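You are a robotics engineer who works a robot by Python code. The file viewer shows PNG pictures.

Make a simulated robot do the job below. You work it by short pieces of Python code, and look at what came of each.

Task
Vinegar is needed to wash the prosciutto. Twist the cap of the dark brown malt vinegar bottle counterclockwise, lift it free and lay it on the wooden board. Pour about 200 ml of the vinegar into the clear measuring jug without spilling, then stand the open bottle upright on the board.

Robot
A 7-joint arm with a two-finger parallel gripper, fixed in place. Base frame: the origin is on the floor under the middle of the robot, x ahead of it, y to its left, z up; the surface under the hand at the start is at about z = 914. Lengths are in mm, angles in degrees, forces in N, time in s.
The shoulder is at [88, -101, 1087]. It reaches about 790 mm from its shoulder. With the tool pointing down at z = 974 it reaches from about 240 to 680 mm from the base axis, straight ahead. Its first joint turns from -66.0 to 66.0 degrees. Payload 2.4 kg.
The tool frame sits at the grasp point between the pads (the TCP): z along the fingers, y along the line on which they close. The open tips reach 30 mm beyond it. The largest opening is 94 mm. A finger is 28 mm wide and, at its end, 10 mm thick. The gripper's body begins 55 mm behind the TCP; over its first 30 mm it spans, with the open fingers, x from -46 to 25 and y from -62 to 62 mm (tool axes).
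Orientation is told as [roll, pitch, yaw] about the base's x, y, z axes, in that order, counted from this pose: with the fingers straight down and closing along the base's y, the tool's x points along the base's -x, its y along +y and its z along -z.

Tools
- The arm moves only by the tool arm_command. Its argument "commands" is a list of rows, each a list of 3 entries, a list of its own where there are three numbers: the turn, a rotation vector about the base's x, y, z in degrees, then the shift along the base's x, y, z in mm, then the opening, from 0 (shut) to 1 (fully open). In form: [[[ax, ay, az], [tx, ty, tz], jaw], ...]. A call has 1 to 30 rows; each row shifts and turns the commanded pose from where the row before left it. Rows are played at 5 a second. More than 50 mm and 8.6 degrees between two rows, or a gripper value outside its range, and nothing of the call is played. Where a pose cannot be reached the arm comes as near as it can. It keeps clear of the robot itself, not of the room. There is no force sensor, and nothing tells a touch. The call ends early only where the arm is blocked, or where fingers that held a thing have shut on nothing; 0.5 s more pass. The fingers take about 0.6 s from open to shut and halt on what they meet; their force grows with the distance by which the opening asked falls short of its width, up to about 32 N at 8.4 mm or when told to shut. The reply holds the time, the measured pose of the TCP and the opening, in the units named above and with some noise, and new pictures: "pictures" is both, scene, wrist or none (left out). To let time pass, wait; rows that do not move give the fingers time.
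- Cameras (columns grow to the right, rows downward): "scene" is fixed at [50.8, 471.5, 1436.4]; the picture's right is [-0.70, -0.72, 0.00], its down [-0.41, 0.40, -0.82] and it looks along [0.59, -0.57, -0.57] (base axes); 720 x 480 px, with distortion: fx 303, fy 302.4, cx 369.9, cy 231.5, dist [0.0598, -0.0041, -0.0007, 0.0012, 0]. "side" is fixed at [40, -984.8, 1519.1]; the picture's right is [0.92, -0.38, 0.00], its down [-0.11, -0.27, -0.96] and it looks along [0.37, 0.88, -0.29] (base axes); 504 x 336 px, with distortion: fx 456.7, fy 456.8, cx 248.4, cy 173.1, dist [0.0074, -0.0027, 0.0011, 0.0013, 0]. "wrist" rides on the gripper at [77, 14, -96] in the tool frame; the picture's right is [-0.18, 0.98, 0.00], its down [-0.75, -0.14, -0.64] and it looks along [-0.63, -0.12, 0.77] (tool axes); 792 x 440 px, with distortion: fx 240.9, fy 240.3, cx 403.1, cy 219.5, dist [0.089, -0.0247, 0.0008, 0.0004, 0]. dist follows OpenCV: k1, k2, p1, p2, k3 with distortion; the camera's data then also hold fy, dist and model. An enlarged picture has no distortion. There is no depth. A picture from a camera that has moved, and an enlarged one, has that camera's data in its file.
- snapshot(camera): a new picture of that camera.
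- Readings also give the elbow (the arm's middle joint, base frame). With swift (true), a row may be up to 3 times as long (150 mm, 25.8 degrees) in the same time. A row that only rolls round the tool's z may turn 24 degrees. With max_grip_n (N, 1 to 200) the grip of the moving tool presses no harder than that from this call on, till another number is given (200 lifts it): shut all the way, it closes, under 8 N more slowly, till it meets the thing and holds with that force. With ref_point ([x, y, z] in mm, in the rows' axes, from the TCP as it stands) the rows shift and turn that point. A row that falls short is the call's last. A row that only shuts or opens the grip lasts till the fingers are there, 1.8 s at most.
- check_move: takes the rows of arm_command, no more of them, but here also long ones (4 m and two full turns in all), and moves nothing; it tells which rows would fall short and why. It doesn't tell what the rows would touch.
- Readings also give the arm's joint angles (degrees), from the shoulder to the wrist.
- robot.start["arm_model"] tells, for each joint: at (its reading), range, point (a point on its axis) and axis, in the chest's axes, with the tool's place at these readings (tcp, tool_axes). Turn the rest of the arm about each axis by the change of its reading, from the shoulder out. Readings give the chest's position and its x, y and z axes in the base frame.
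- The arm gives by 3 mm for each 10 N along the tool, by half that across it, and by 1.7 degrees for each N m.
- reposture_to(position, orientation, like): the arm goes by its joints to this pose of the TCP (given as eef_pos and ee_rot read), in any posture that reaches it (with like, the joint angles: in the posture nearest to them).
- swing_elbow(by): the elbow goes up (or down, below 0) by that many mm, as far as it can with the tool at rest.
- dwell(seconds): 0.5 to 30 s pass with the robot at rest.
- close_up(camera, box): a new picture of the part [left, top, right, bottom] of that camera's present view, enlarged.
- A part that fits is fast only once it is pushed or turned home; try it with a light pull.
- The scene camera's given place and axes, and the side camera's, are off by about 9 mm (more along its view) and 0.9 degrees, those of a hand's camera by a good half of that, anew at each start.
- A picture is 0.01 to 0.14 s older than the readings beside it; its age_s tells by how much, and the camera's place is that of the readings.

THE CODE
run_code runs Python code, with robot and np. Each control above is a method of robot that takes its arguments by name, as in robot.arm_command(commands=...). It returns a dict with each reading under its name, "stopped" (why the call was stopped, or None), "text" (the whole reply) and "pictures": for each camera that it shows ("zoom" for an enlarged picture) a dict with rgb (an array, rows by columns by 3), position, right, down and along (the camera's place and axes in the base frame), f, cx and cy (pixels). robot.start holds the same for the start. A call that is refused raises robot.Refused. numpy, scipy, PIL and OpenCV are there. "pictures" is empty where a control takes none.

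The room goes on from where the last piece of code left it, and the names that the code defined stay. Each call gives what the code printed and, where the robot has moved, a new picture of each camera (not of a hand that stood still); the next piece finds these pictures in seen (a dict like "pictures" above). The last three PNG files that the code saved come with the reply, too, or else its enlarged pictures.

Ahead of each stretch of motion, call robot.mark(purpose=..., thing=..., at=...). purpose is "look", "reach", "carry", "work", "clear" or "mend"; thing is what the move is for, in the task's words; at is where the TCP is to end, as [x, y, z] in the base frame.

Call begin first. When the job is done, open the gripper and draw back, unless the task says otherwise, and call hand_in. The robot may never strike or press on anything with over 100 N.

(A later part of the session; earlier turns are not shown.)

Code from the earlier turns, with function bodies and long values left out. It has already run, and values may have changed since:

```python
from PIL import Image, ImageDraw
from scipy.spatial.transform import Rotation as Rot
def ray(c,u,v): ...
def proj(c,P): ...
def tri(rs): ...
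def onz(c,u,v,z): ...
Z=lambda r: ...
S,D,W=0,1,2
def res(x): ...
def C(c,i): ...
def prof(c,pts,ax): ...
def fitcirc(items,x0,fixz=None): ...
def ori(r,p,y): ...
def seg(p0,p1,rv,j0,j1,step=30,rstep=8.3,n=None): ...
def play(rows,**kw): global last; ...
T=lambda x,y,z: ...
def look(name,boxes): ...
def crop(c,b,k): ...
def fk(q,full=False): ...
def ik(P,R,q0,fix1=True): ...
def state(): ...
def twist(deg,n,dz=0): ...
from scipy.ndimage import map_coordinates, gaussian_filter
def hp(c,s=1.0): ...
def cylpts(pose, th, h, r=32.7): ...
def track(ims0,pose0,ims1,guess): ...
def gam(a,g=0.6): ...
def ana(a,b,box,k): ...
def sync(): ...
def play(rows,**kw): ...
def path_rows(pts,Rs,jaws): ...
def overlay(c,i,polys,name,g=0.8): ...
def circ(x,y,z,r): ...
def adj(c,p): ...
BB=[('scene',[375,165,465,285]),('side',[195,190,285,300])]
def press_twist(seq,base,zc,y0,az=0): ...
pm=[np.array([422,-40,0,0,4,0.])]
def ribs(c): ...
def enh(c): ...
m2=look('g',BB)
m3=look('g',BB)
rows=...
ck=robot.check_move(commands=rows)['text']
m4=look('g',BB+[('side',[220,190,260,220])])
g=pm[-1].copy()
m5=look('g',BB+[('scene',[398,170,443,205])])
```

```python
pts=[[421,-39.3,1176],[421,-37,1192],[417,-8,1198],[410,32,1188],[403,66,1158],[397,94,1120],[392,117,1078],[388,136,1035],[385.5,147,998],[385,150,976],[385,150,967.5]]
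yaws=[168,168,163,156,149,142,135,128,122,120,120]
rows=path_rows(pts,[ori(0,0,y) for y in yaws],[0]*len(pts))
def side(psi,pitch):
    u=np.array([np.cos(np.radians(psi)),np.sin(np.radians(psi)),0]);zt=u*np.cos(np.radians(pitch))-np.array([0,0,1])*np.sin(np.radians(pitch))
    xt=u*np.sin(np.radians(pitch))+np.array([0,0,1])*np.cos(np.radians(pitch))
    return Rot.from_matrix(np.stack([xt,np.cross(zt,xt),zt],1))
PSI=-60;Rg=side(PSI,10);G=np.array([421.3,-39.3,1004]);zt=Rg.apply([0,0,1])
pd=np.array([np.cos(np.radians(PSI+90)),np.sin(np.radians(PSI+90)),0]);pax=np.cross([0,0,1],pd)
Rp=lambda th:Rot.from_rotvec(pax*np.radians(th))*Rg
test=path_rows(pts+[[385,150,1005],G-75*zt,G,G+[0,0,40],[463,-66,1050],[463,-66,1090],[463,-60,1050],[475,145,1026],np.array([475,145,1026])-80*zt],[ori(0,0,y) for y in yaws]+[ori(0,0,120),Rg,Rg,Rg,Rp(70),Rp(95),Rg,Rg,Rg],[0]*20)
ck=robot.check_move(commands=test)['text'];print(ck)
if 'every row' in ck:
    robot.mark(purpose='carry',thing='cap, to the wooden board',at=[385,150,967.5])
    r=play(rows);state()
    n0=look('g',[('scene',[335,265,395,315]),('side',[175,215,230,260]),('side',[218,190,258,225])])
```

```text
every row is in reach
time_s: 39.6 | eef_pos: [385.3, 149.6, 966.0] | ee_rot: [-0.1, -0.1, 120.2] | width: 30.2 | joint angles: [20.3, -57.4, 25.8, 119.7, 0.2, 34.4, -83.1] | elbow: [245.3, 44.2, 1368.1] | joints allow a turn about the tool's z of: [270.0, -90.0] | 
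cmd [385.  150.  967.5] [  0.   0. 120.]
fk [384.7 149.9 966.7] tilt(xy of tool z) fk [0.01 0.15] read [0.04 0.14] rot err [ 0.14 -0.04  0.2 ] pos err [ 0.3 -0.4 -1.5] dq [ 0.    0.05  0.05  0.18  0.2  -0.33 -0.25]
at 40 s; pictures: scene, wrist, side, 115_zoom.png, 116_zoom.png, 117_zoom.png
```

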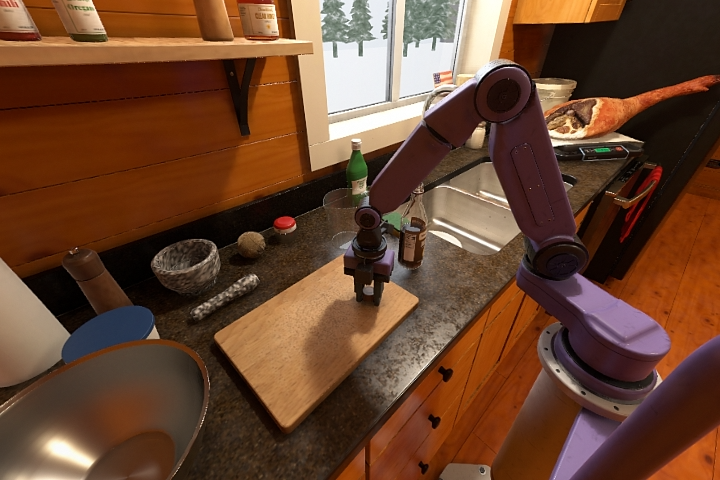

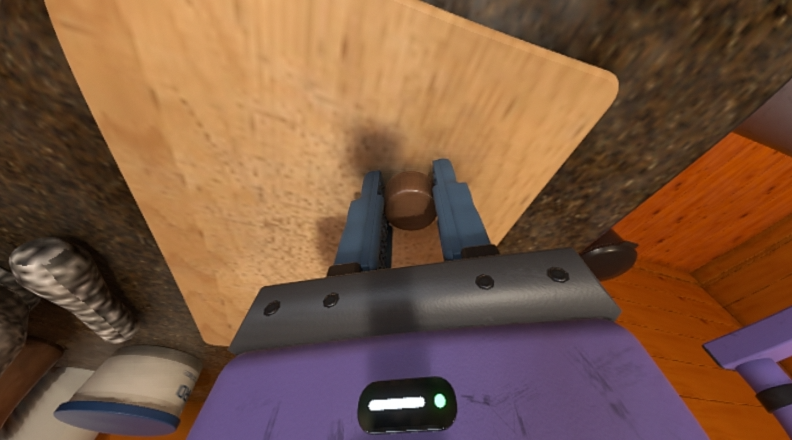

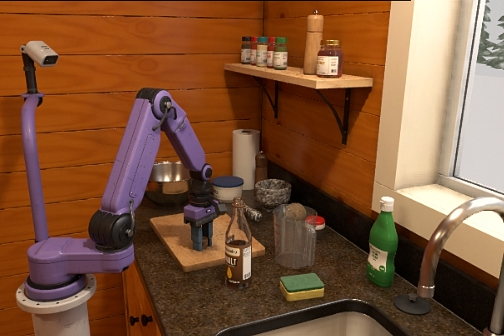

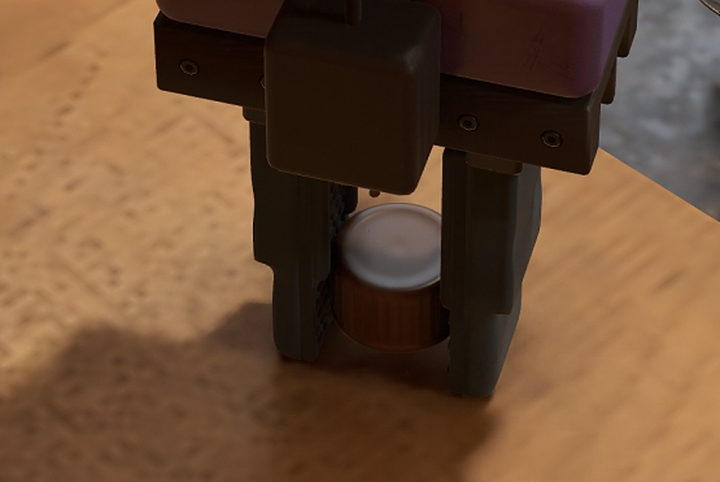

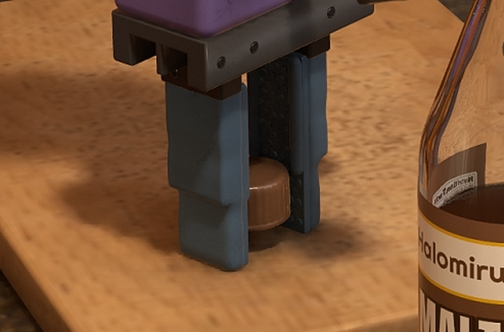

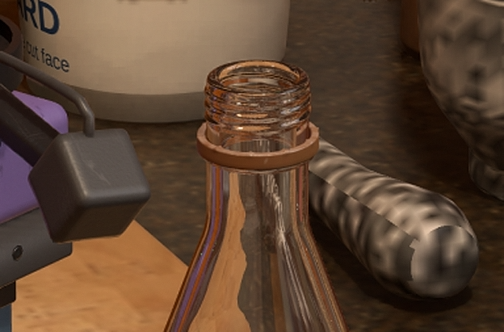

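```python
print('mouth',prof(C(n0[2],D),[(207,78),(310,78),(219,73),(299,73),(197,140),(319,140)],np.array([421.3,-39.3])))
PG=G-80*zt
pts=[[385,150,967.5],[385,150,977],[385,148,1000]];Rs=[side(PSI,90),side(PSI,90),side(PSI,86)];jw=[0.38,0.5,0.65]
for i in range(1,10):
    t=i/9;pts.append(np.array([385,148,1000])*(1-t)+PG*t+[0,0,12*np.sin(np.pi*t)]);Rs.append(side(PSI,86-76*t));jw.append(min(1,0.65+0.1*i))
rows=path_rows(pts,Rs,jw);rows[0]=[[0,0,0],[0,0,0],0.38]
ck=robot.check_move(commands=rows)['text'];print(ck)
if 'every row' in ck:
    robot.mark(purpose='clear',thing='cap',at=[385,148,1000])
    r=play(rows[:3])
    robot.mark(purpose='reach',thing='malt vinegar bottle',at=list(map(float,G)))
    if not r['stopped']:r=play(rows[3:]);state()
    n1=Z(robot.close_up(camera='wrist',box=[290,0,520,280]))
    overlay(n1,W,[circ(421.3,-39.3,z,r_) for z,r_ in ((916,30),(960,32.7),(1004,32.7),(1044,32.7))],'a.png')
```

```text
mouth [(12.4, 1145.9), (-13.7, 1146.0), (9.3, 1147.2), (-10.9, 1147.3), (14.9, 1129.2), (-16.1, 1129.3)]
every row is in reach
time_s: 41.2 | eef_pos: [384.5, 145.9, 998.0] | ee_rot: [-0.4, 4.1, 120.4] | width: 61.4 | joint angles: [18.5, -57.3, 20.4, 119.2, -6.2, 40.7, -76.7] | elbow: [228.1, 37.4, 1384.3] | joints allow a turn about the tool's z of: [260.0, -90.0] | 
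cmd [ 385.  148. 1000.] [  0.   4. 120.]
time_s: 43.4 | eef_pos: [382.5, 29.4, 1017.1] | ee_rot: [0.6, 79.9, 120.7] | width: 93.9 | joint angles: [12.6, -68.4, 42.7, 130.7, -63.6, 82.7, -6.0] | elbow: [254.1, 151.1, 1314.8] | joints allow a turn about the tool's z of: [190.0, -170.0] | 
cmd [ 381.9   28.9 1017.9] [ -0.  80. 120.]
fk [ 383.3   29.3 1017.6] tilt(xy of tool z) fk [ 28.46 -48.68] read [ 28.28 -48.81] rot err [0.03 0.14 0.11] pos err [ 0.6  0.5 -0.8] dq [ 0.    0.12 -0.08  0.   -0.4  -0.2  -0.09]
at 43 s; pictures: scene, wrist, side, a.png
```

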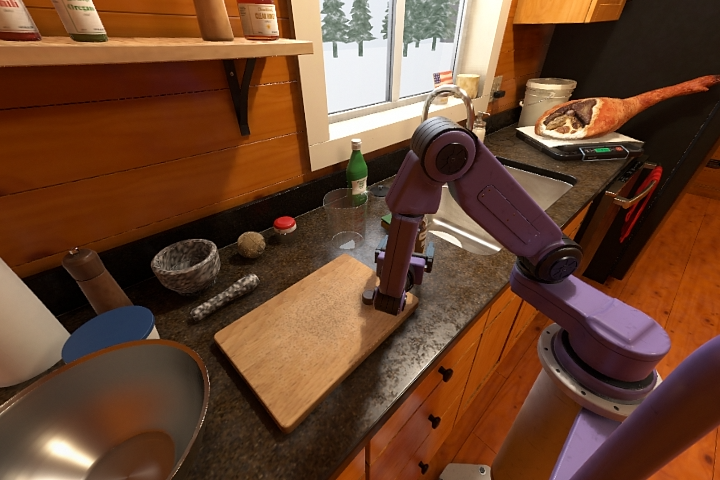

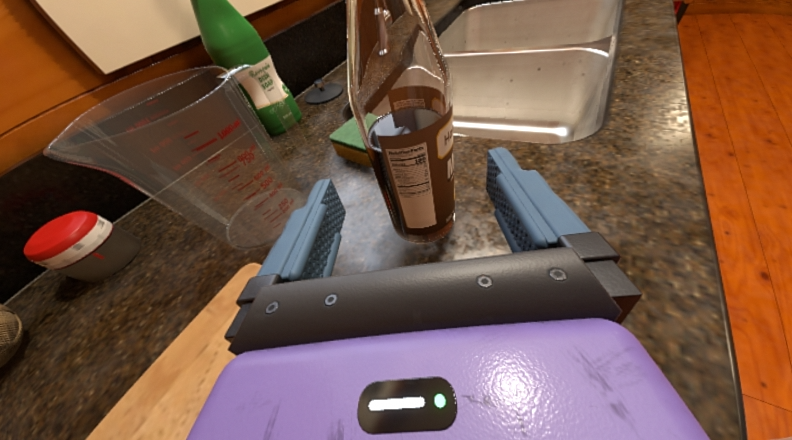

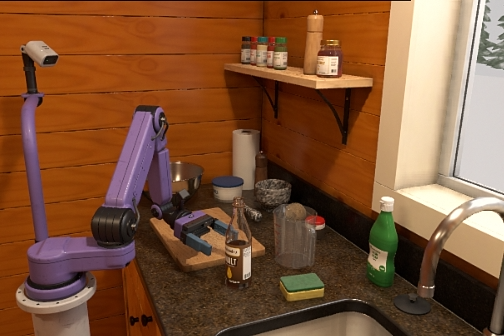

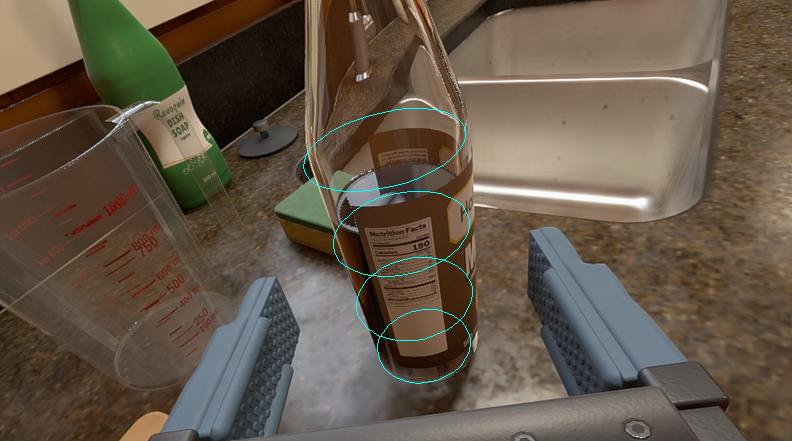

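```python
p1=np.array(last['eef_pos']);R1=ori(*last['ee_rot'])
print(proj(C(n1,W),[p1+R1.apply([14,47,30]),p1+R1.apply([14,-47,30])]))
print(prof(C(n1,W),[(309,150),(472,140),(332,240),(478,250),(358,305),(478,320)],np.array([421.3,-39.3])))
print(prof(C(m5[0],S),[(281,255),(389,262),(272,380),(370,395)],np.array([421.3,-39.3])),prof(C(m5[1],D),[(208,160),(289,160),(209,285),(287,285)],np.array([421.3,-39.3])))
n2=Z(robot.close_up(camera='wrist',box=[30,50,320,260]))
n3=Z(robot.close_up(camera='scene',box=[325,215,375,255]))
n4=Z(robot.close_up(camera='side',box=[210,190,270,295]))
JC=np.array([609,19.])
polys=[circ(*JC,1059,58.5),circ(*JC,915,47)]
overlay(n2,W,polys,'a.png');overlay(n3,S,polys,'b.png',0.6);overlay(n4,D,[circ(421.3,-39.3,1024,30)],'c.png')
```

```text
[[527.77392024 232.42069882]
 [269.83673739 278.6950904 ]]
[(28.2, 1051.0), (-34.9, 1041.4), (31.8, 1010.9), (-36.2, 988.5), (30.8, 967.2), (-35.2, 937.0)]
[(32.9, 1020.8), (-34.3, 1023.5), (33.1, 918.5), (-33.2, 914.9)] [(31.5, 1028.4), (-34.9, 1028.6), (31.1, 912.8), (-34.7, 912.9)]
at 43 s; pictures: a.png, b.png, c.png
```

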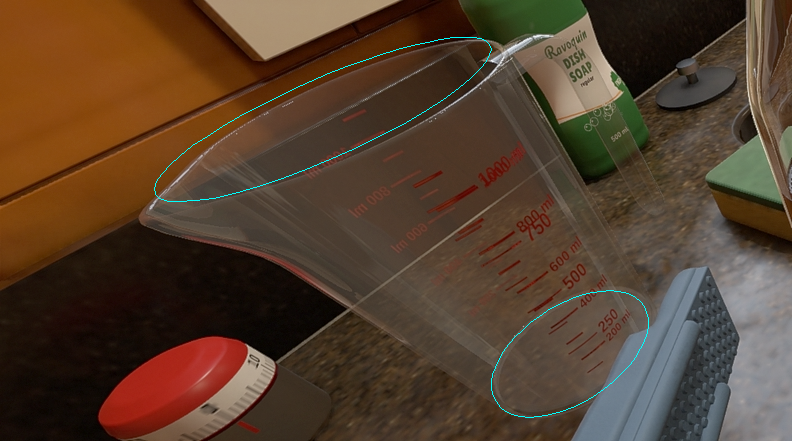

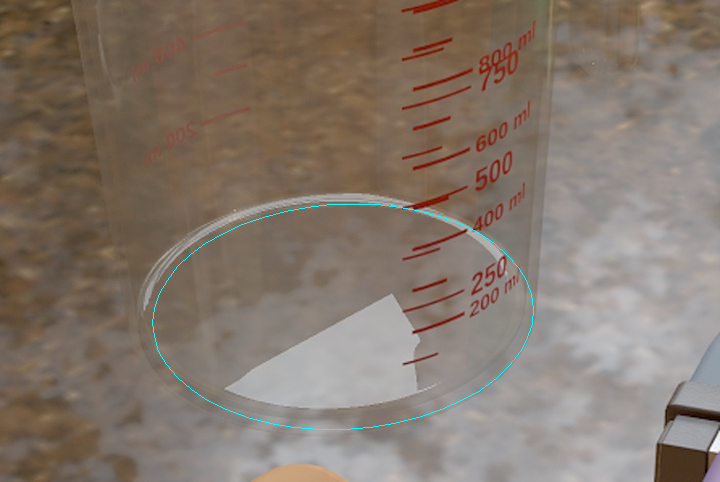

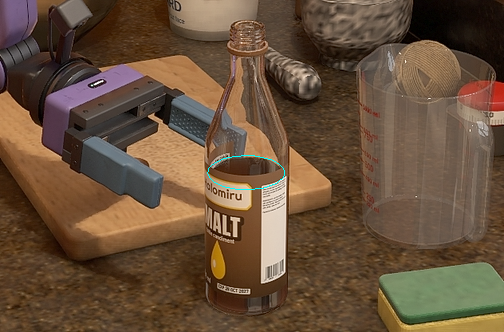

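```python
print(prof(C(n4,D),[(206,143),(286,143),(209,128),(283,128),(216,108),(277,108),(224,86),(269,86),(230,66),(263,66),(231,57),(262,57)],np.array([421.3,-39.3])))
HO=np.array([0,4,128,137,150,167,185,202,210,233.]);RO=np.array([30,33.3,33.3,32.4,29.7,24.3,17.8,12.9,12.3,12.3])
def vox(wall=2.5,b=5):
    h,x,y=np.meshgrid(np.arange(b+.5,233,1.),np.arange(-33.5,34,1.),np.arange(-33.5,34,1.),indexing='ij')
    m=np.hypot(x,y)<np.interp(h,HO,RO)-wall;return h[m],x[m]
vh,vx=vox()
V0=(vh<109).sum()/1000;print('V0',V0,'full',len(vh)/1000)
def Vret(th):
    c,s_=np.cos(np.radians(th)),np.sin(np.radians(th));return ((vh*c-vx*s_)<(233*c-10*s_)).sum()/1000
print([(t,round(V0-Vret(t))) for t in range(68,92,1)])
JC=np.array([610,20.]);RIM=1058
# bottle surface points in bottle frame about the TCP
hh,tt=[a.ravel() for a in np.meshgrid(np.arange(0,234,3.),np.radians(np.arange(0,360,15)))]
rr=np.interp(hh,HO,RO);rr[(hh>211)&(hh<219)]=15.5
BP=np.stack([rr*np.cos(tt),rr*np.sin(tt),hh-90],1)
jz,jt=[a.ravel() for a in np.meshgrid(np.arange(914,RIM+1,4.),np.radians(np.arange(0,360,4)))]
jr=50+(jz-914)/144*9.5+15*np.clip((jz-1020)/38,0,1)*np.clip(1-np.abs(np.degrees(jt)-90)/30,0,1)
JP=np.stack([JC[0]+jr*np.cos(jt),JC[1]+jr*np.sin(jt),jz],1)
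HP=np.array([[x,y,z] for x in (595,607,620) for y in np.arange(-85,-38,5.) for z in np.arange(940,1053,8.)])
from scipy.spatial import cKDTree
JT=cKDTree(np.vstack([JP,HP]))
LIP=pd*12.3+[0,0,143]
def pose(th,off,zl):
    Rb=Rot.from_rotvec(pax*np.radians(th));L=np.r_[JC,zl]+pd*off;return L-Rb.apply(LIP),Rb
def clear(P,Rb):
    cam=P+(Rb*Rg).apply([85,15,-106]);B=P+Rb.apply(BP)
    return round(JT.query(B)[0].min(),1),round(JT.query(cam)[0]-30,1),round(B[:,2].min())
for th,off,zl in ((0,-180,1175),(16,-135,1170),(32,-95,1152),(48,-58,1125),(56,-42,1108),(64,-28,1094),(70,-24,1086),(75,-24,1082),(80,-24,1078),(86,-24,1075),(90,-24,1074)):
    P,Rb=pose(th,off,zl);print(th,P.round(),clear(P,Rb))
```

```text
[(31.3, 1049.4), (-30.9, 1049.5), (28.9, 1062.0), (-28.4, 1062.1), (23.5, 1078.7), (-23.6, 1078.8), (17.3, 1096.9), (-17.2, 1097.0), (12.7, 1113.3), (-12.5, 1113.4), (12.0, 1120.7), (-11.7, 1120.8)]
V0 311.168 full 497.6
[(68, -174), (69, -171), (70, -168), (71, -164), (72, -160), (73, -154), (74, -148), (75, -141), (76, -132), (77, -122), (78, -109), (79, -94), (80, -76), (81, -55), (82, -32), (83, -8), (84, 18), (85, 43), (86, 70), (87, 96), (88, 122), (89, 147), (90, 173), (91, 197)]
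0 [ 443.  -76. 1032.] (np.float64(99.6), 153.0, 942)
16 [ 449.  -73. 1036.] (np.float64(84.0), 127.0, 941)
32 [ 453.  -71. 1037.] (np.float64(66.3), 99.7, 945)
48 [ 461.  -66. 1038.] (np.float64(41.5), 69.9, 956)
56 [ 465.  -64. 1038.] (np.float64(26.6), 54.6, 963)
64 [ 470.  -61. 1042.] (np.float64(13.8), 42.4, 975)
70 [ 469.  -61. 1049.] (np.float64(10.1), 38.1, 988)
75 [ 467.  -63. 1057.] (np.float64(10.5), 37.6, 1003)
80 [ 465.  -63. 1065.] (np.float64(10.6), 36.8, 1018)
86 [ 465.  -64. 1077.] (np.float64(12.0), 36.6, 1038)
90 [ 465.  -63. 1086.] (np.float64(13.8), 37.0, 1053)
at 43 s; pictures: none, as the robot has not moved
```

```python
G=np.array([421.0,-40.0,1004])
rows=path_rows([G-52*zt,G-24*zt,G-6*zt,G],[Rg]*4,[1,1,1,0.95])+[[[0,0,0],[0,0,0],0.0]]
r=play(rows);state()
q0=look('g',[('side',[205,188,275,298]),('wrist',[290,0,520,330])])
```

```text
time_s: 45.3 | eef_pos: [422.1, -41.5, 1004.4] | ee_rot: [1.1, 79.7, 121.2] | width: 69.6 | joint angles: [22.0, -63.5, 45.5, 131.4, -78.0, 80.4, -3.3] | elbow: [293.7, 96.7, 1305.3] | joints allow a turn about the tool's z of: [190.0, -170.0] | 
cmd [ 421.  -40. 1004.] [  0.  80. 120.]
fk [ 422.   -41.8 1003.6] tilt(xy of tool z) fk [ 28.22 -48.81] read [ 28.26 -48.78] rot err [0.16 0.32 0.12] pos err [ 1.1 -1.5  0.4] dq [ 0.    0.45 -0.12  0.16 -0.47 -0.26 -0.19]
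at 45 s; pictures: scene, wrist, side, 128_zoom.png, 129_zoom.png
```

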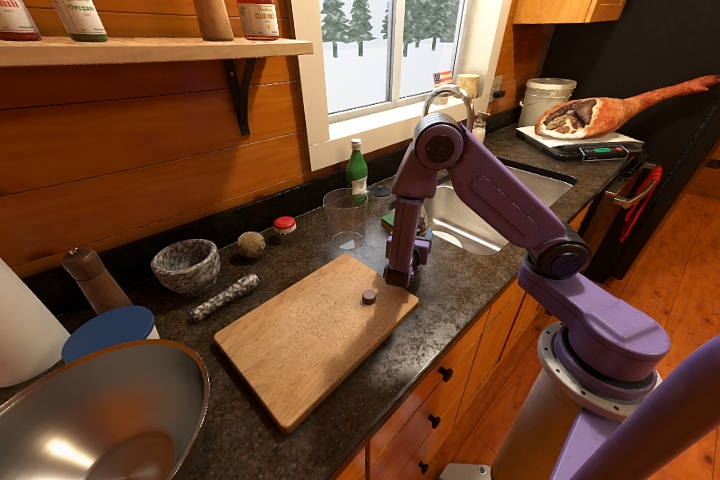

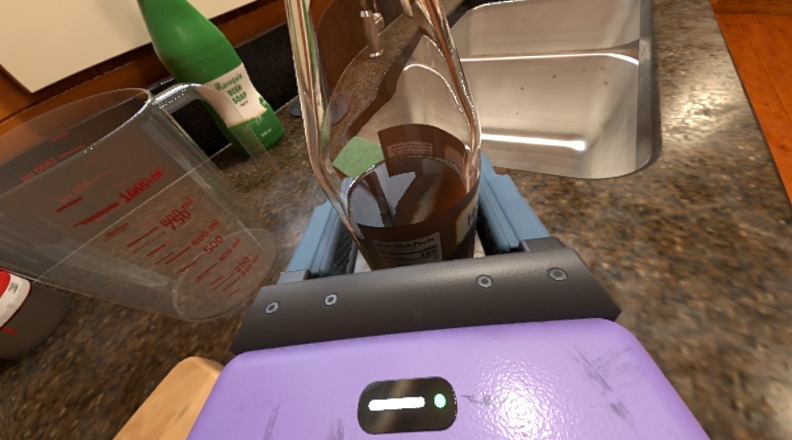

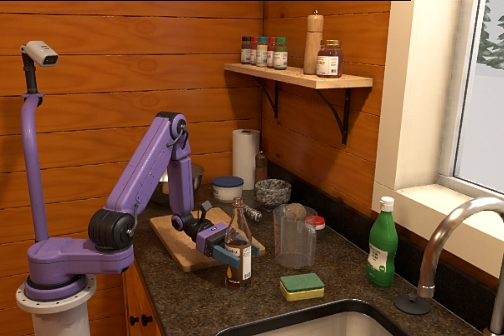

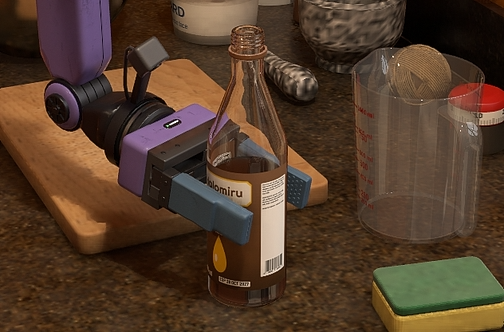

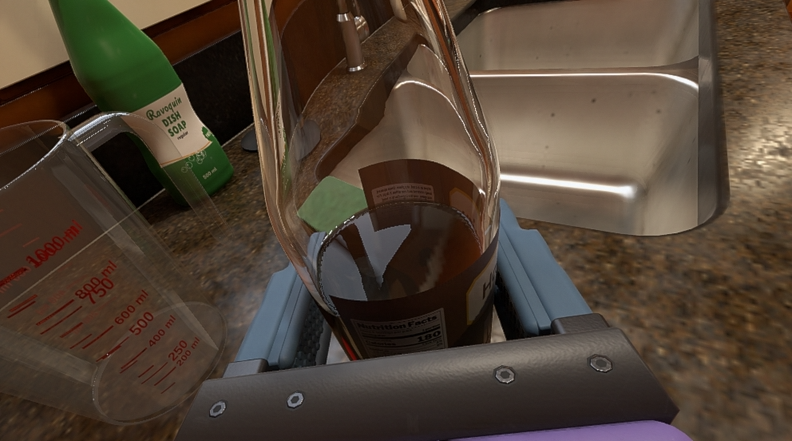

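```python
Pend,_=pose(72,-25,1091)
ths=[0,3,9,16,24,32,40,47,54,60,65,69,72]
pts=[]
for th in ths:
    t=th/72;P=G+(Pend-G)*(1-(1-t)**1.3);P[2]=np.interp(th,[0,3,9,16,32,72],[1014,1028,1038,1044,1050,Pend[2]]);pts.append(P)
    print(th,P.round(),clear(P,Rot.from_rotvec(pax*np.radians(th))))
rows=path_rows(pts,[Rp(t) for t in ths],[0]*len(ths))
ck=robot.check_move(commands=rows)['text'];print(ck)
if 'every row' in ck:
    robot.mark(purpose='carry',thing='malt vinegar bottle, to the measuring jug',at=list(map(float,Pend)))
    r=play(rows);state()
    q1=look('g',[('side',[205,175,335,275]),('scene',[310,165,430,260])])
def model_polys():
    P=np.array(last['eef_pos']);Rb=ori(*last['ee_rot'])*Rg.inv()
    out=[P+Rb.apply(circ(0,0,h-90,r_)) for h,r_ in ((2,31),(128,33),(233,12.3))]
    print('tilt',np.degrees(np.arccos(Rb.apply([0,0,1])[2])).round(2),'lip',(P+Rb.apply(LIP)).round(1))
    return out+[circ(*JC,RIM,59)]
pl=model_polys();overlay(q1[0],D,pl,'a.png');overlay(q1[1],S,pl,'b.png')
```

```text
0 [ 421.  -40. 1014.] (np.float64(105.8), 166.3, 924)
3 [ 423.  -41. 1028.] (np.float64(101.9), 164.6, 937)
9 [ 428.  -44. 1038.] (np.float64(95.2), 156.1, 944)
16 [ 434.  -46. 1044.] (np.float64(87.5), 144.3, 949)
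24 [ 440.  -49. 1047.] (np.float64(78.1), 129.3, 953)
32 [ 446.  -52. 1050.] (np.float64(68.9), 114.5, 958)
40 [ 451.  -55. 1052.] (np.float64(58.8), 99.2, 963)
47 [ 456.  -57. 1053.] (np.float64(49.8), 85.9, 970)
54 [ 460.  -59. 1055.] (np.float64(40.5), 73.0, 977)
60 [ 463.  -60. 1056.] (np.float64(32.4), 62.2, 984)
65 [ 465.  -61. 1057.] (np.float64(25.6), 53.5, 991)
69 [ 467.  -62. 1058.] (np.float64(20.2), 47.0, 996)
72 [ 467.  -62. 1059.] (np.float64(16.2), 42.4, 1001)
every row is in reach
time_s: 48.2 | eef_pos: [468.1, -62.2, 1056.8] | ee_rot: [86.9, 17.7, -160.6] | width: 69.6 | joint angles: [14.0, -44.0, 41.6, 122.8, -80.0, 89.6, -87.7] | elbow: [317.7, 74.6, 1318.6] | joints allow a turn about the tool's z of: [270.0, -80.0] | 
cmd [ 467.3  -62.4 1058.5] [  86.8   17.7 -160.5]
fk [ 468.5  -62.2 1058.3] tilt(xy of tool z) fk [ 20.01 -53.6 ] read [ 19.89 -53.65] rot err [-0.12 -0.02 -0.14] pos err [ 0.8  0.2 -1.7] dq [ 0.    0.07  0.14 -0.3  -0.06  0.02 -0.22]
tilt 72.04 lip [ 589.3    7.5 1089.2]
at 48 s; pictures: scene, wrist, side, a.png, b.png
```

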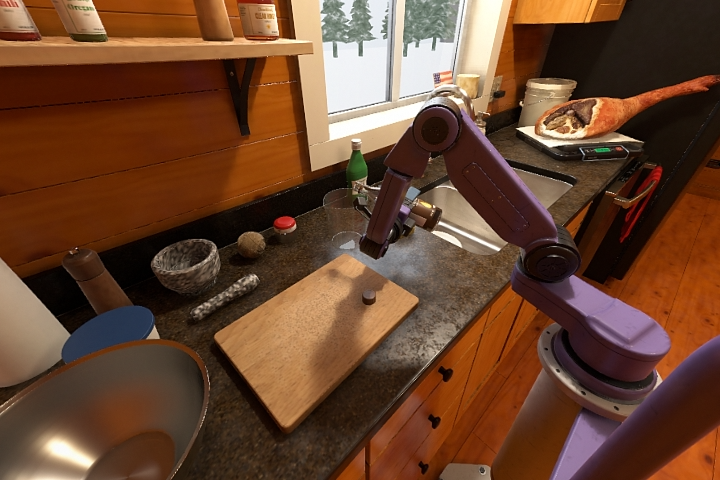

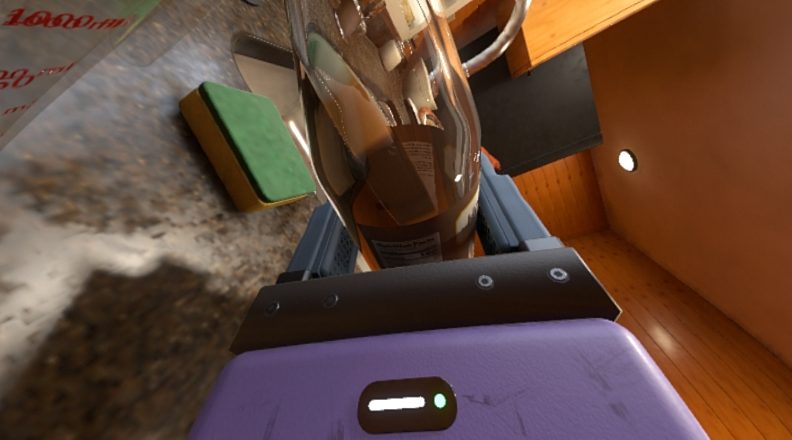

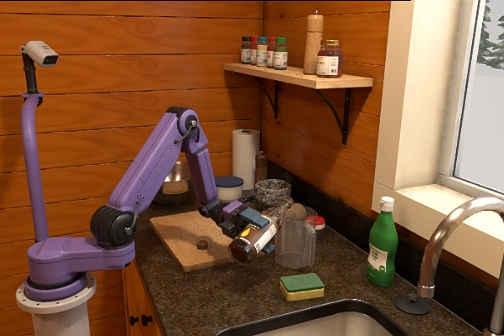

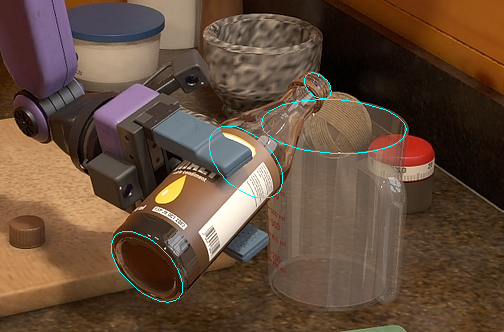

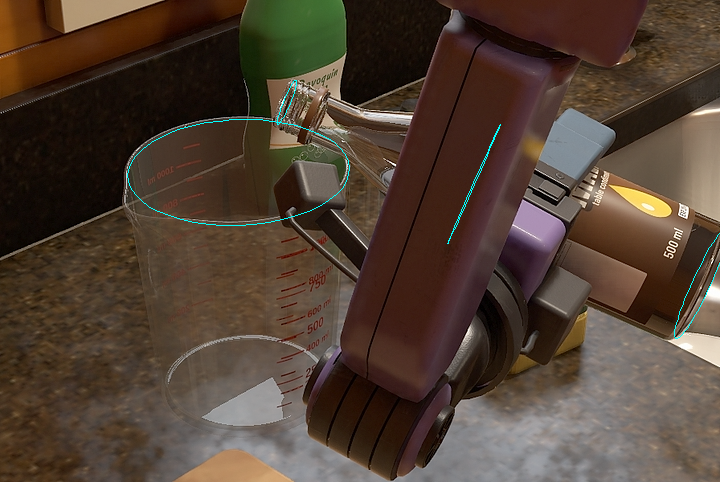

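```python
def zl(th):return float(np.interp(th,[72,80,86,95],[1091,1084,1080,1078]))
def tip(ths):
    return play(path_rows([pose(t,-25,zl(t))[0] for t in ths],[Rp(t) for t in ths],[0]*len(ths)))
def see():
    a=Z(robot.close_up(camera='scene',box=[315,175,385,255]));b=Z(robot.close_up(camera='scene',box=[325,215,375,255]));c=Z(robot.close_up(camera='side',box=[262,222,330,272]))
    for x,n in ((a,'a.png'),(b,'b.png'),(c,'c.png')):Image.fromarray(gam(x['rgb'],0.65)).save(n)
    return a,b,c
robot.mark(purpose='work',thing='pour vinegar into the measuring jug',at=list(map(float,pose(91,-25,zl(91))[0])))
r=tip([74.5,77,79,81,82.5,84,85]);model_polys();v1=see()
```

```text
time_s: 50.0 | eef_pos: [465.8, -65.1, 1080.0] | ee_rot: [89.2, 4.6, -160.1] | width: 69.6 | joint angles: [12.8, -42.3, 38.6, 124.2, -80.6, 92.0, -102.5] | elbow: [306.9, 71.5, 1331.6] | joints allow a turn about the tool's z of: [290.0, -70.0] | 
cmd [ 464.1  -64.3 1080.5] [  89.1    4.9 -160. ]
tilt 85.33 lip [ 590.2    6.5 1079.4]
at 50 s; pictures: scene, wrist, side, a.png, b.png, c.png
```

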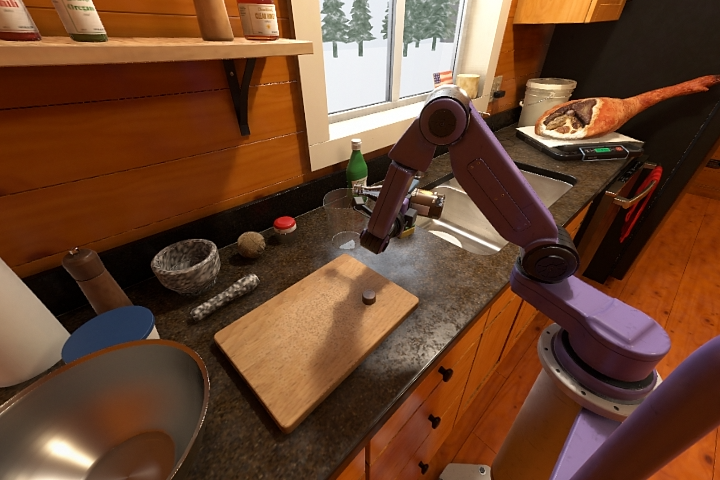

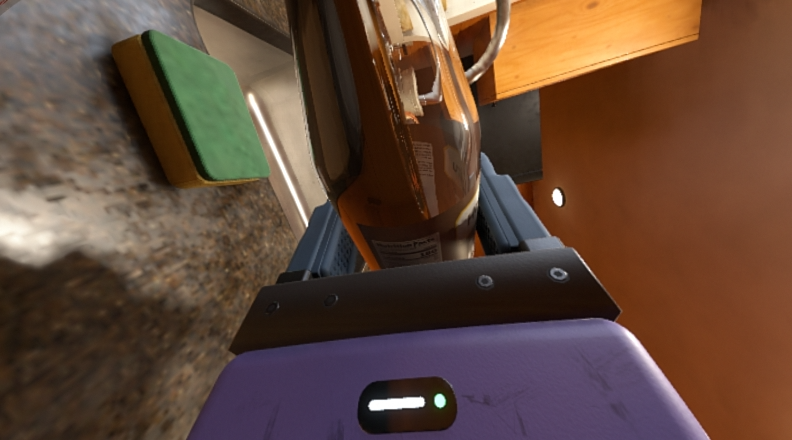

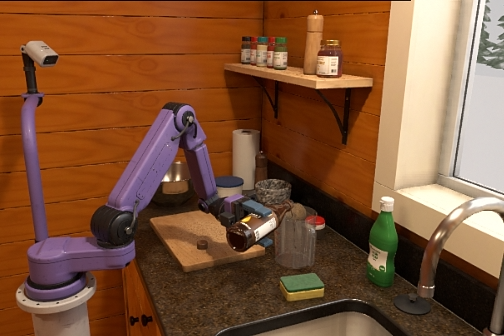

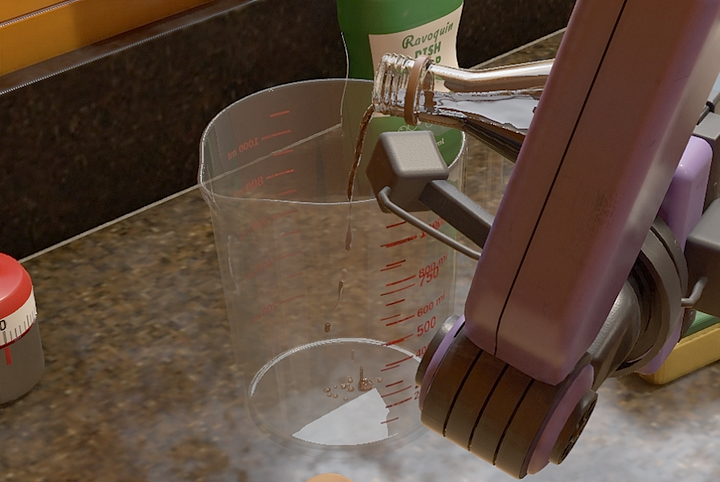

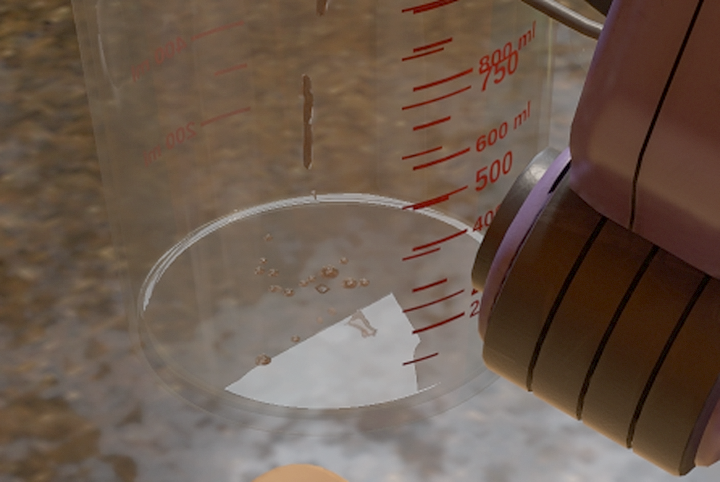

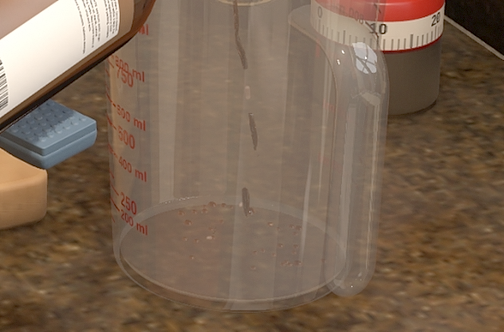

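```python
r=tip(list(np.linspace(85.6,89.5,12)));model_polys();v2=see()
```

```text
time_s: 56.8 | eef_pos: [464.7, -63.2, 1088.7] | ee_rot: [89.8, 0.3, -160.1] | width: 69.6 | joint angles: [12.3, -41.8, 37.0, 124.5, -80.8, 92.9, -107.9] | elbow: [302.4, 62.8, 1336.9] | joints allow a turn about the tool's z of: [290.0, -60.0] | 
cmd [ 464.4  -64.1 1090.3] [  89.9    0.5 -160. ]
tilt 89.67 lip [ 588.7    8.1 1077.2]
at 57 s; pictures: scene, wrist, side, a.png, b.png, c.png
```

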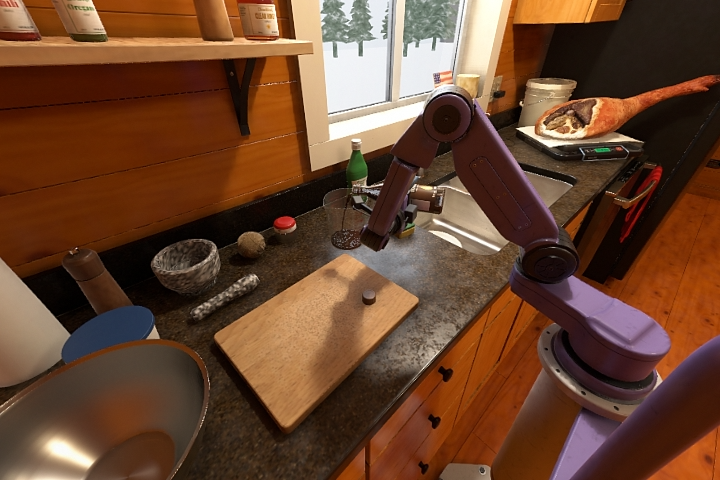

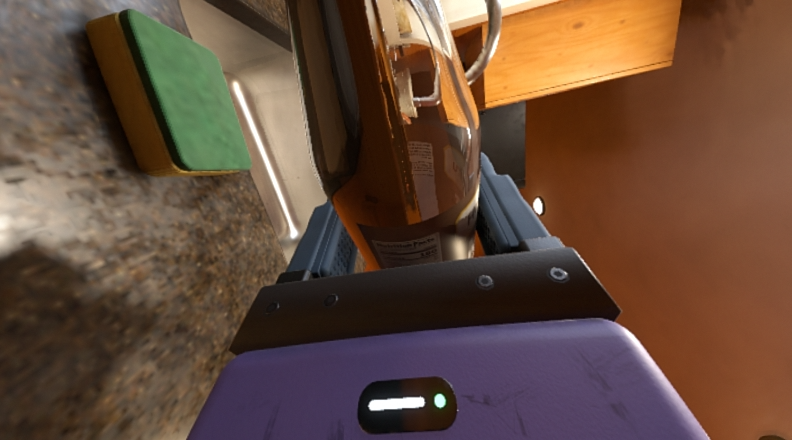

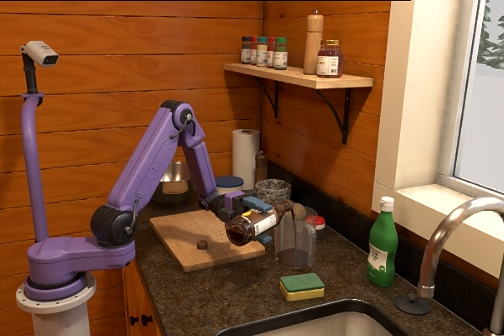

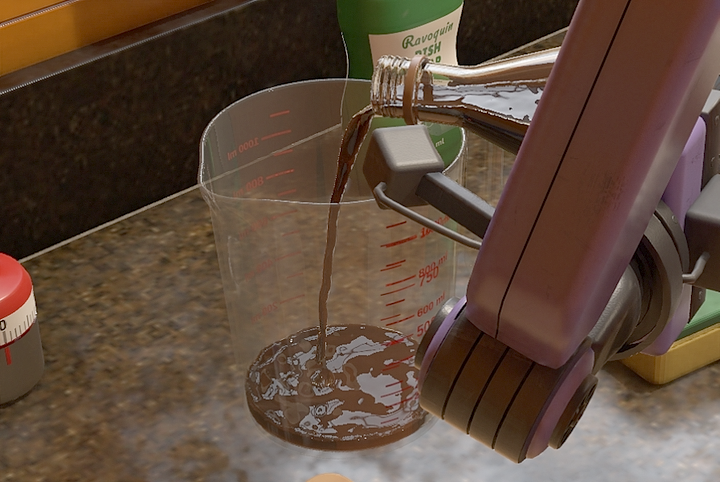

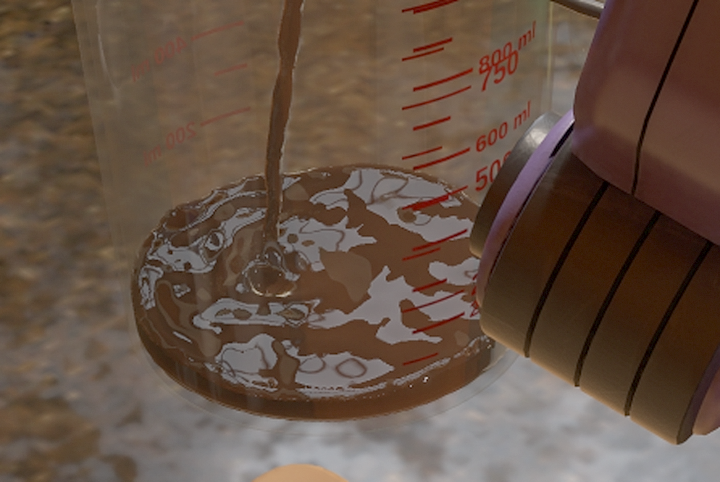

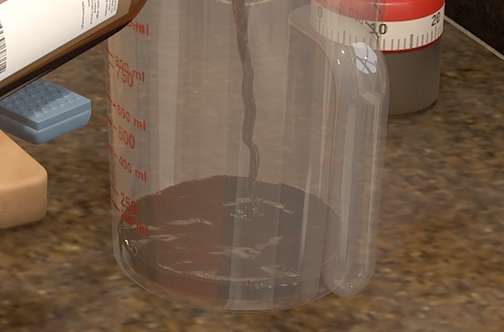

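```python
v3=see()
def level(b):
    A=np.log(gaussian_filter(b['rgb'].astype(float),(1,1,0))+4);B=np.log(gaussian_filter(v1[1]['rgb'].astype(float),(1,1,0))+4)
    d=A-B;d-=np.median(d[20:80,120:250].reshape(-1,3),0);d=np.abs(d).sum(2)
    ys=[]
    for x in range(202,250,2):
        col=d[60:260,x];k=np.where(np.convolve(col>0.33,np.ones(4),'valid')>=4)[0]
        if len(k):ys.append(60+k[0]+(x-225)*0.33)
    y=float(np.median(ys));return round(y,1),round((222-y)/(222-119)*200)
print(level(v2[1]),level(v3[1]))
```

```text
(187.0, 68) (158.4, 124)
at 61 s; pictures: a.png, b.png, c.png
```

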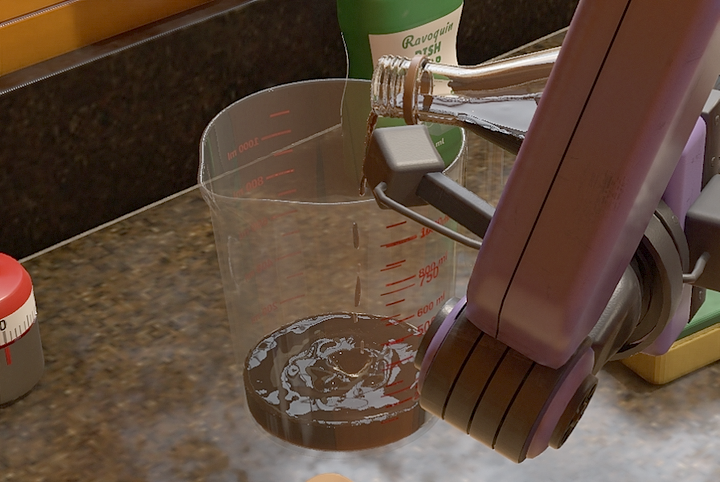

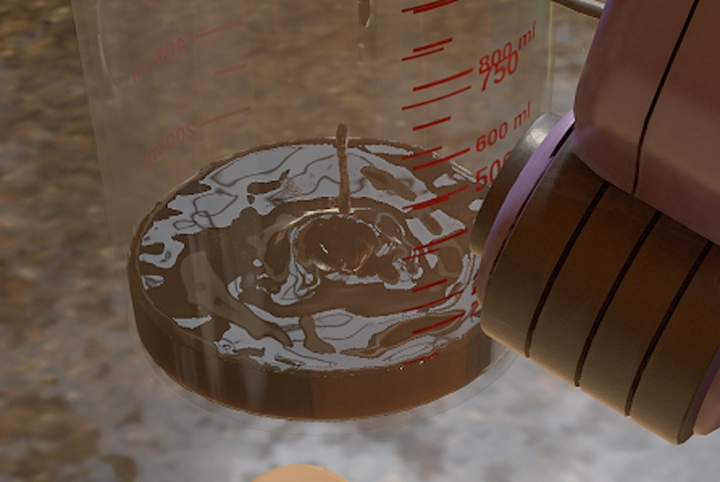

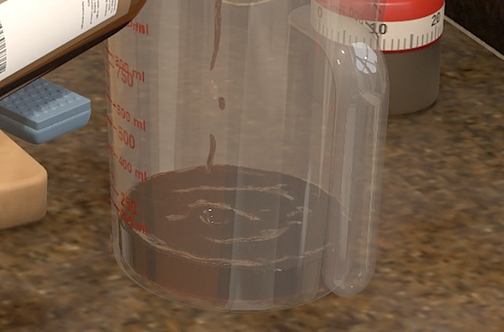

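```python
print([(t,round(V0-Vret(t))) for t in range(89,96)])
def lv():return level(Z(robot.close_up(camera='scene',box=[325,215,375,255])))
r=tip(list(np.linspace(90.1,92.3,6)));L=lv();print(L)
back=False
for i in range(2):
    if L[1]>=192:break
    last=robot.dwell(seconds=0.8);L=lv();print(last['time_s'],L)
if L[1]>=192:
    r=tip([89,85,81,78]);back=True
v4=see();print(level(v4[1]),back)
```

```text
[(89, 147), (90, 173), (91, 197), (92, 220), (93, 241), (94, 261), (95, 278)]
time_s: 66.7 | eef_pos: [465.7, -61.9, 1097.1] | ee_rot: [90.2, -2.8, -160.1] | width: 69.6 | joint angles: [11.9, -41.4, 36.0, 124.7, -81.1, 93.5, -111.8] | elbow: [297.7, 66.4, 1340.4] | joints allow a turn about the tool's z of: [300.0, -60.0] | 
cmd [ 465.   -63.7 1096.6] [  90.4   -2.3 -160. ]
(150.4, 139)
67.6 (139.3, 161)
68.5 (137.8, 163)
(135.4, 168) False
at 69 s; pictures: scene, wrist, side, a.png, b.png, c.png
```

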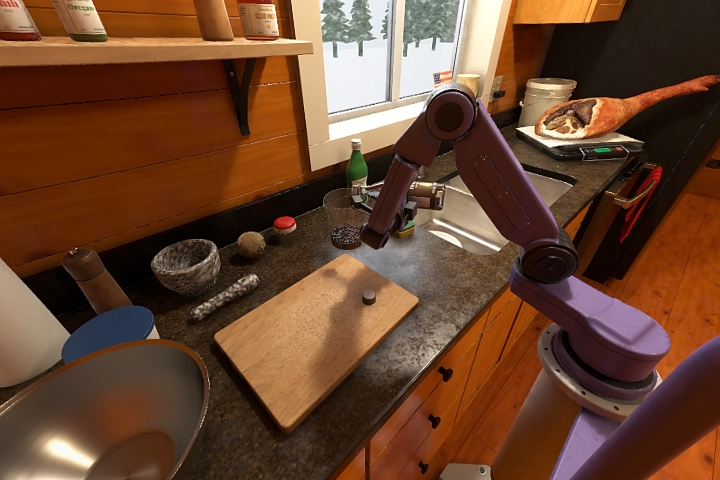

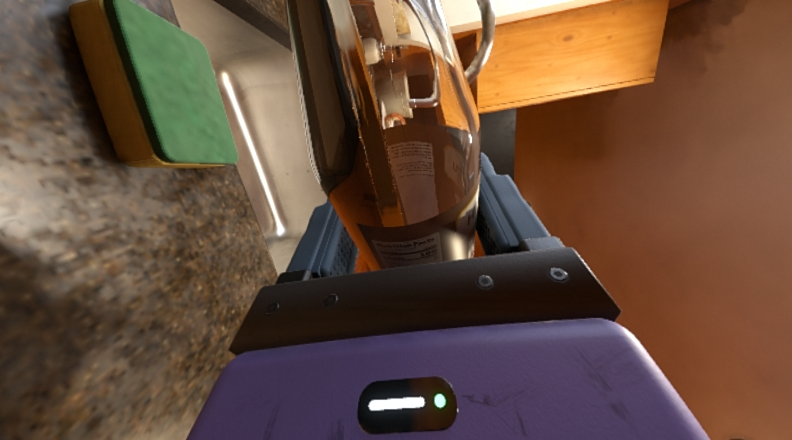

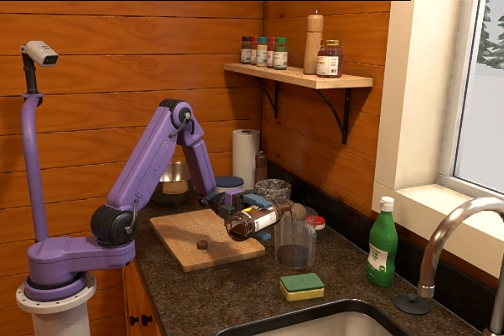

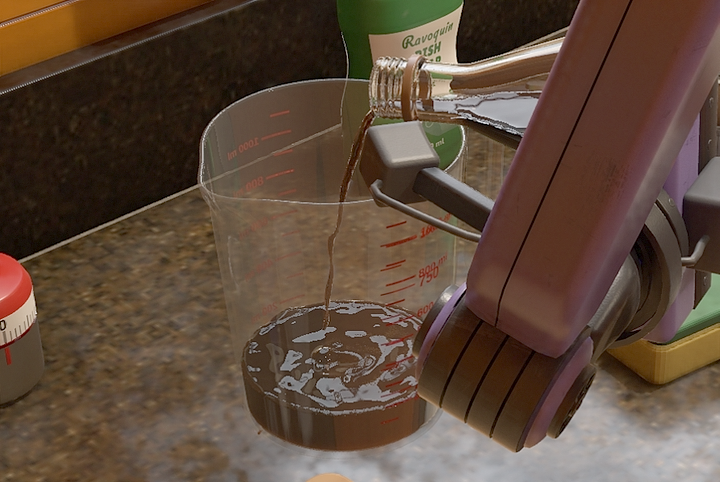

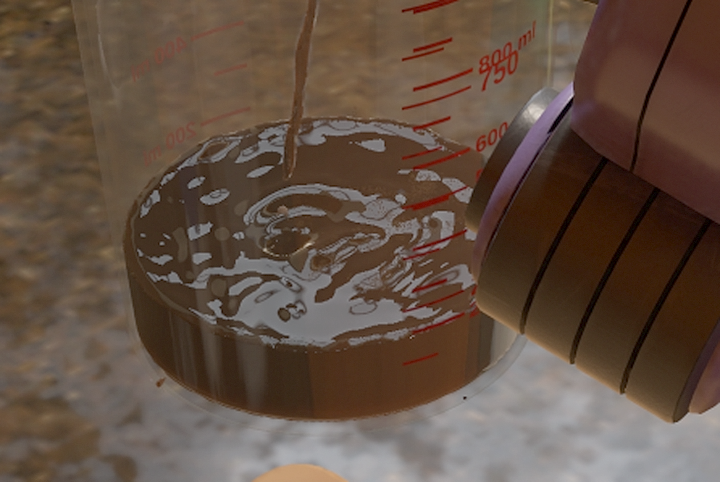

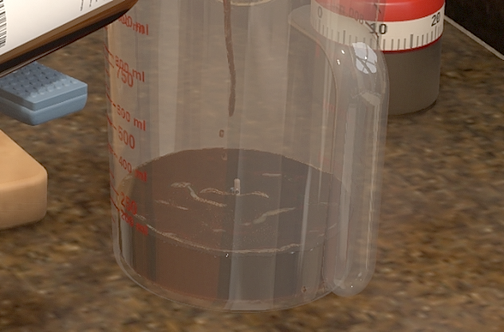

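```python
Ls=[lv() for _ in range(3)];print(Ls);L=np.mean([l[1] for l in Ls])
if L<188:
    r=tip([92.55,92.8]);last=robot.dwell(seconds=1.0);print(lv())
r=tip([90,86,82,78]);model_polys()
v5=see();print(level(v5[1]))
```

```text
[(126.6, 185), (127.0, 185), (126.5, 185)]
time_s: 73.9 | eef_pos: [467.3, -63.6, 1097.9] | ee_rot: [90.6, -3.1, -160.1] | width: 69.4 | joint angles: [11.9, -41.3, 36.0, 124.6, -81.3, 93.7, -112.4] | elbow: [297.7, 66.4, 1340.4] | joints allow a turn about the tool's z of: [300.0, -60.0] | 
cmd [ 465.2  -63.6 1097.8] [  90.5   -2.8 -160. ]
(121.8, 195)
time_s: 76.2 | eef_pos: [466.5, -62.2, 1068.9] | ee_rot: [87.8, 11.5, -160.3] | width: 69.4 | joint angles: [12.9, -42.6, 39.9, 124.0, -80.3, 90.6, -94.4] | elbow: [309.9, 69.3, 1326.9] | joints allow a turn about the tool's z of: [280.0, -80.0] | 
cmd [ 465.   -63.7 1068. ] [  87.9   11.8 -160.2]
tilt 78.3 lip [ 590.     8.9 1085.9]
(119.3, 199)
at 76 s; pictures: scene, wrist, side, a.png, b.png, c.png
```

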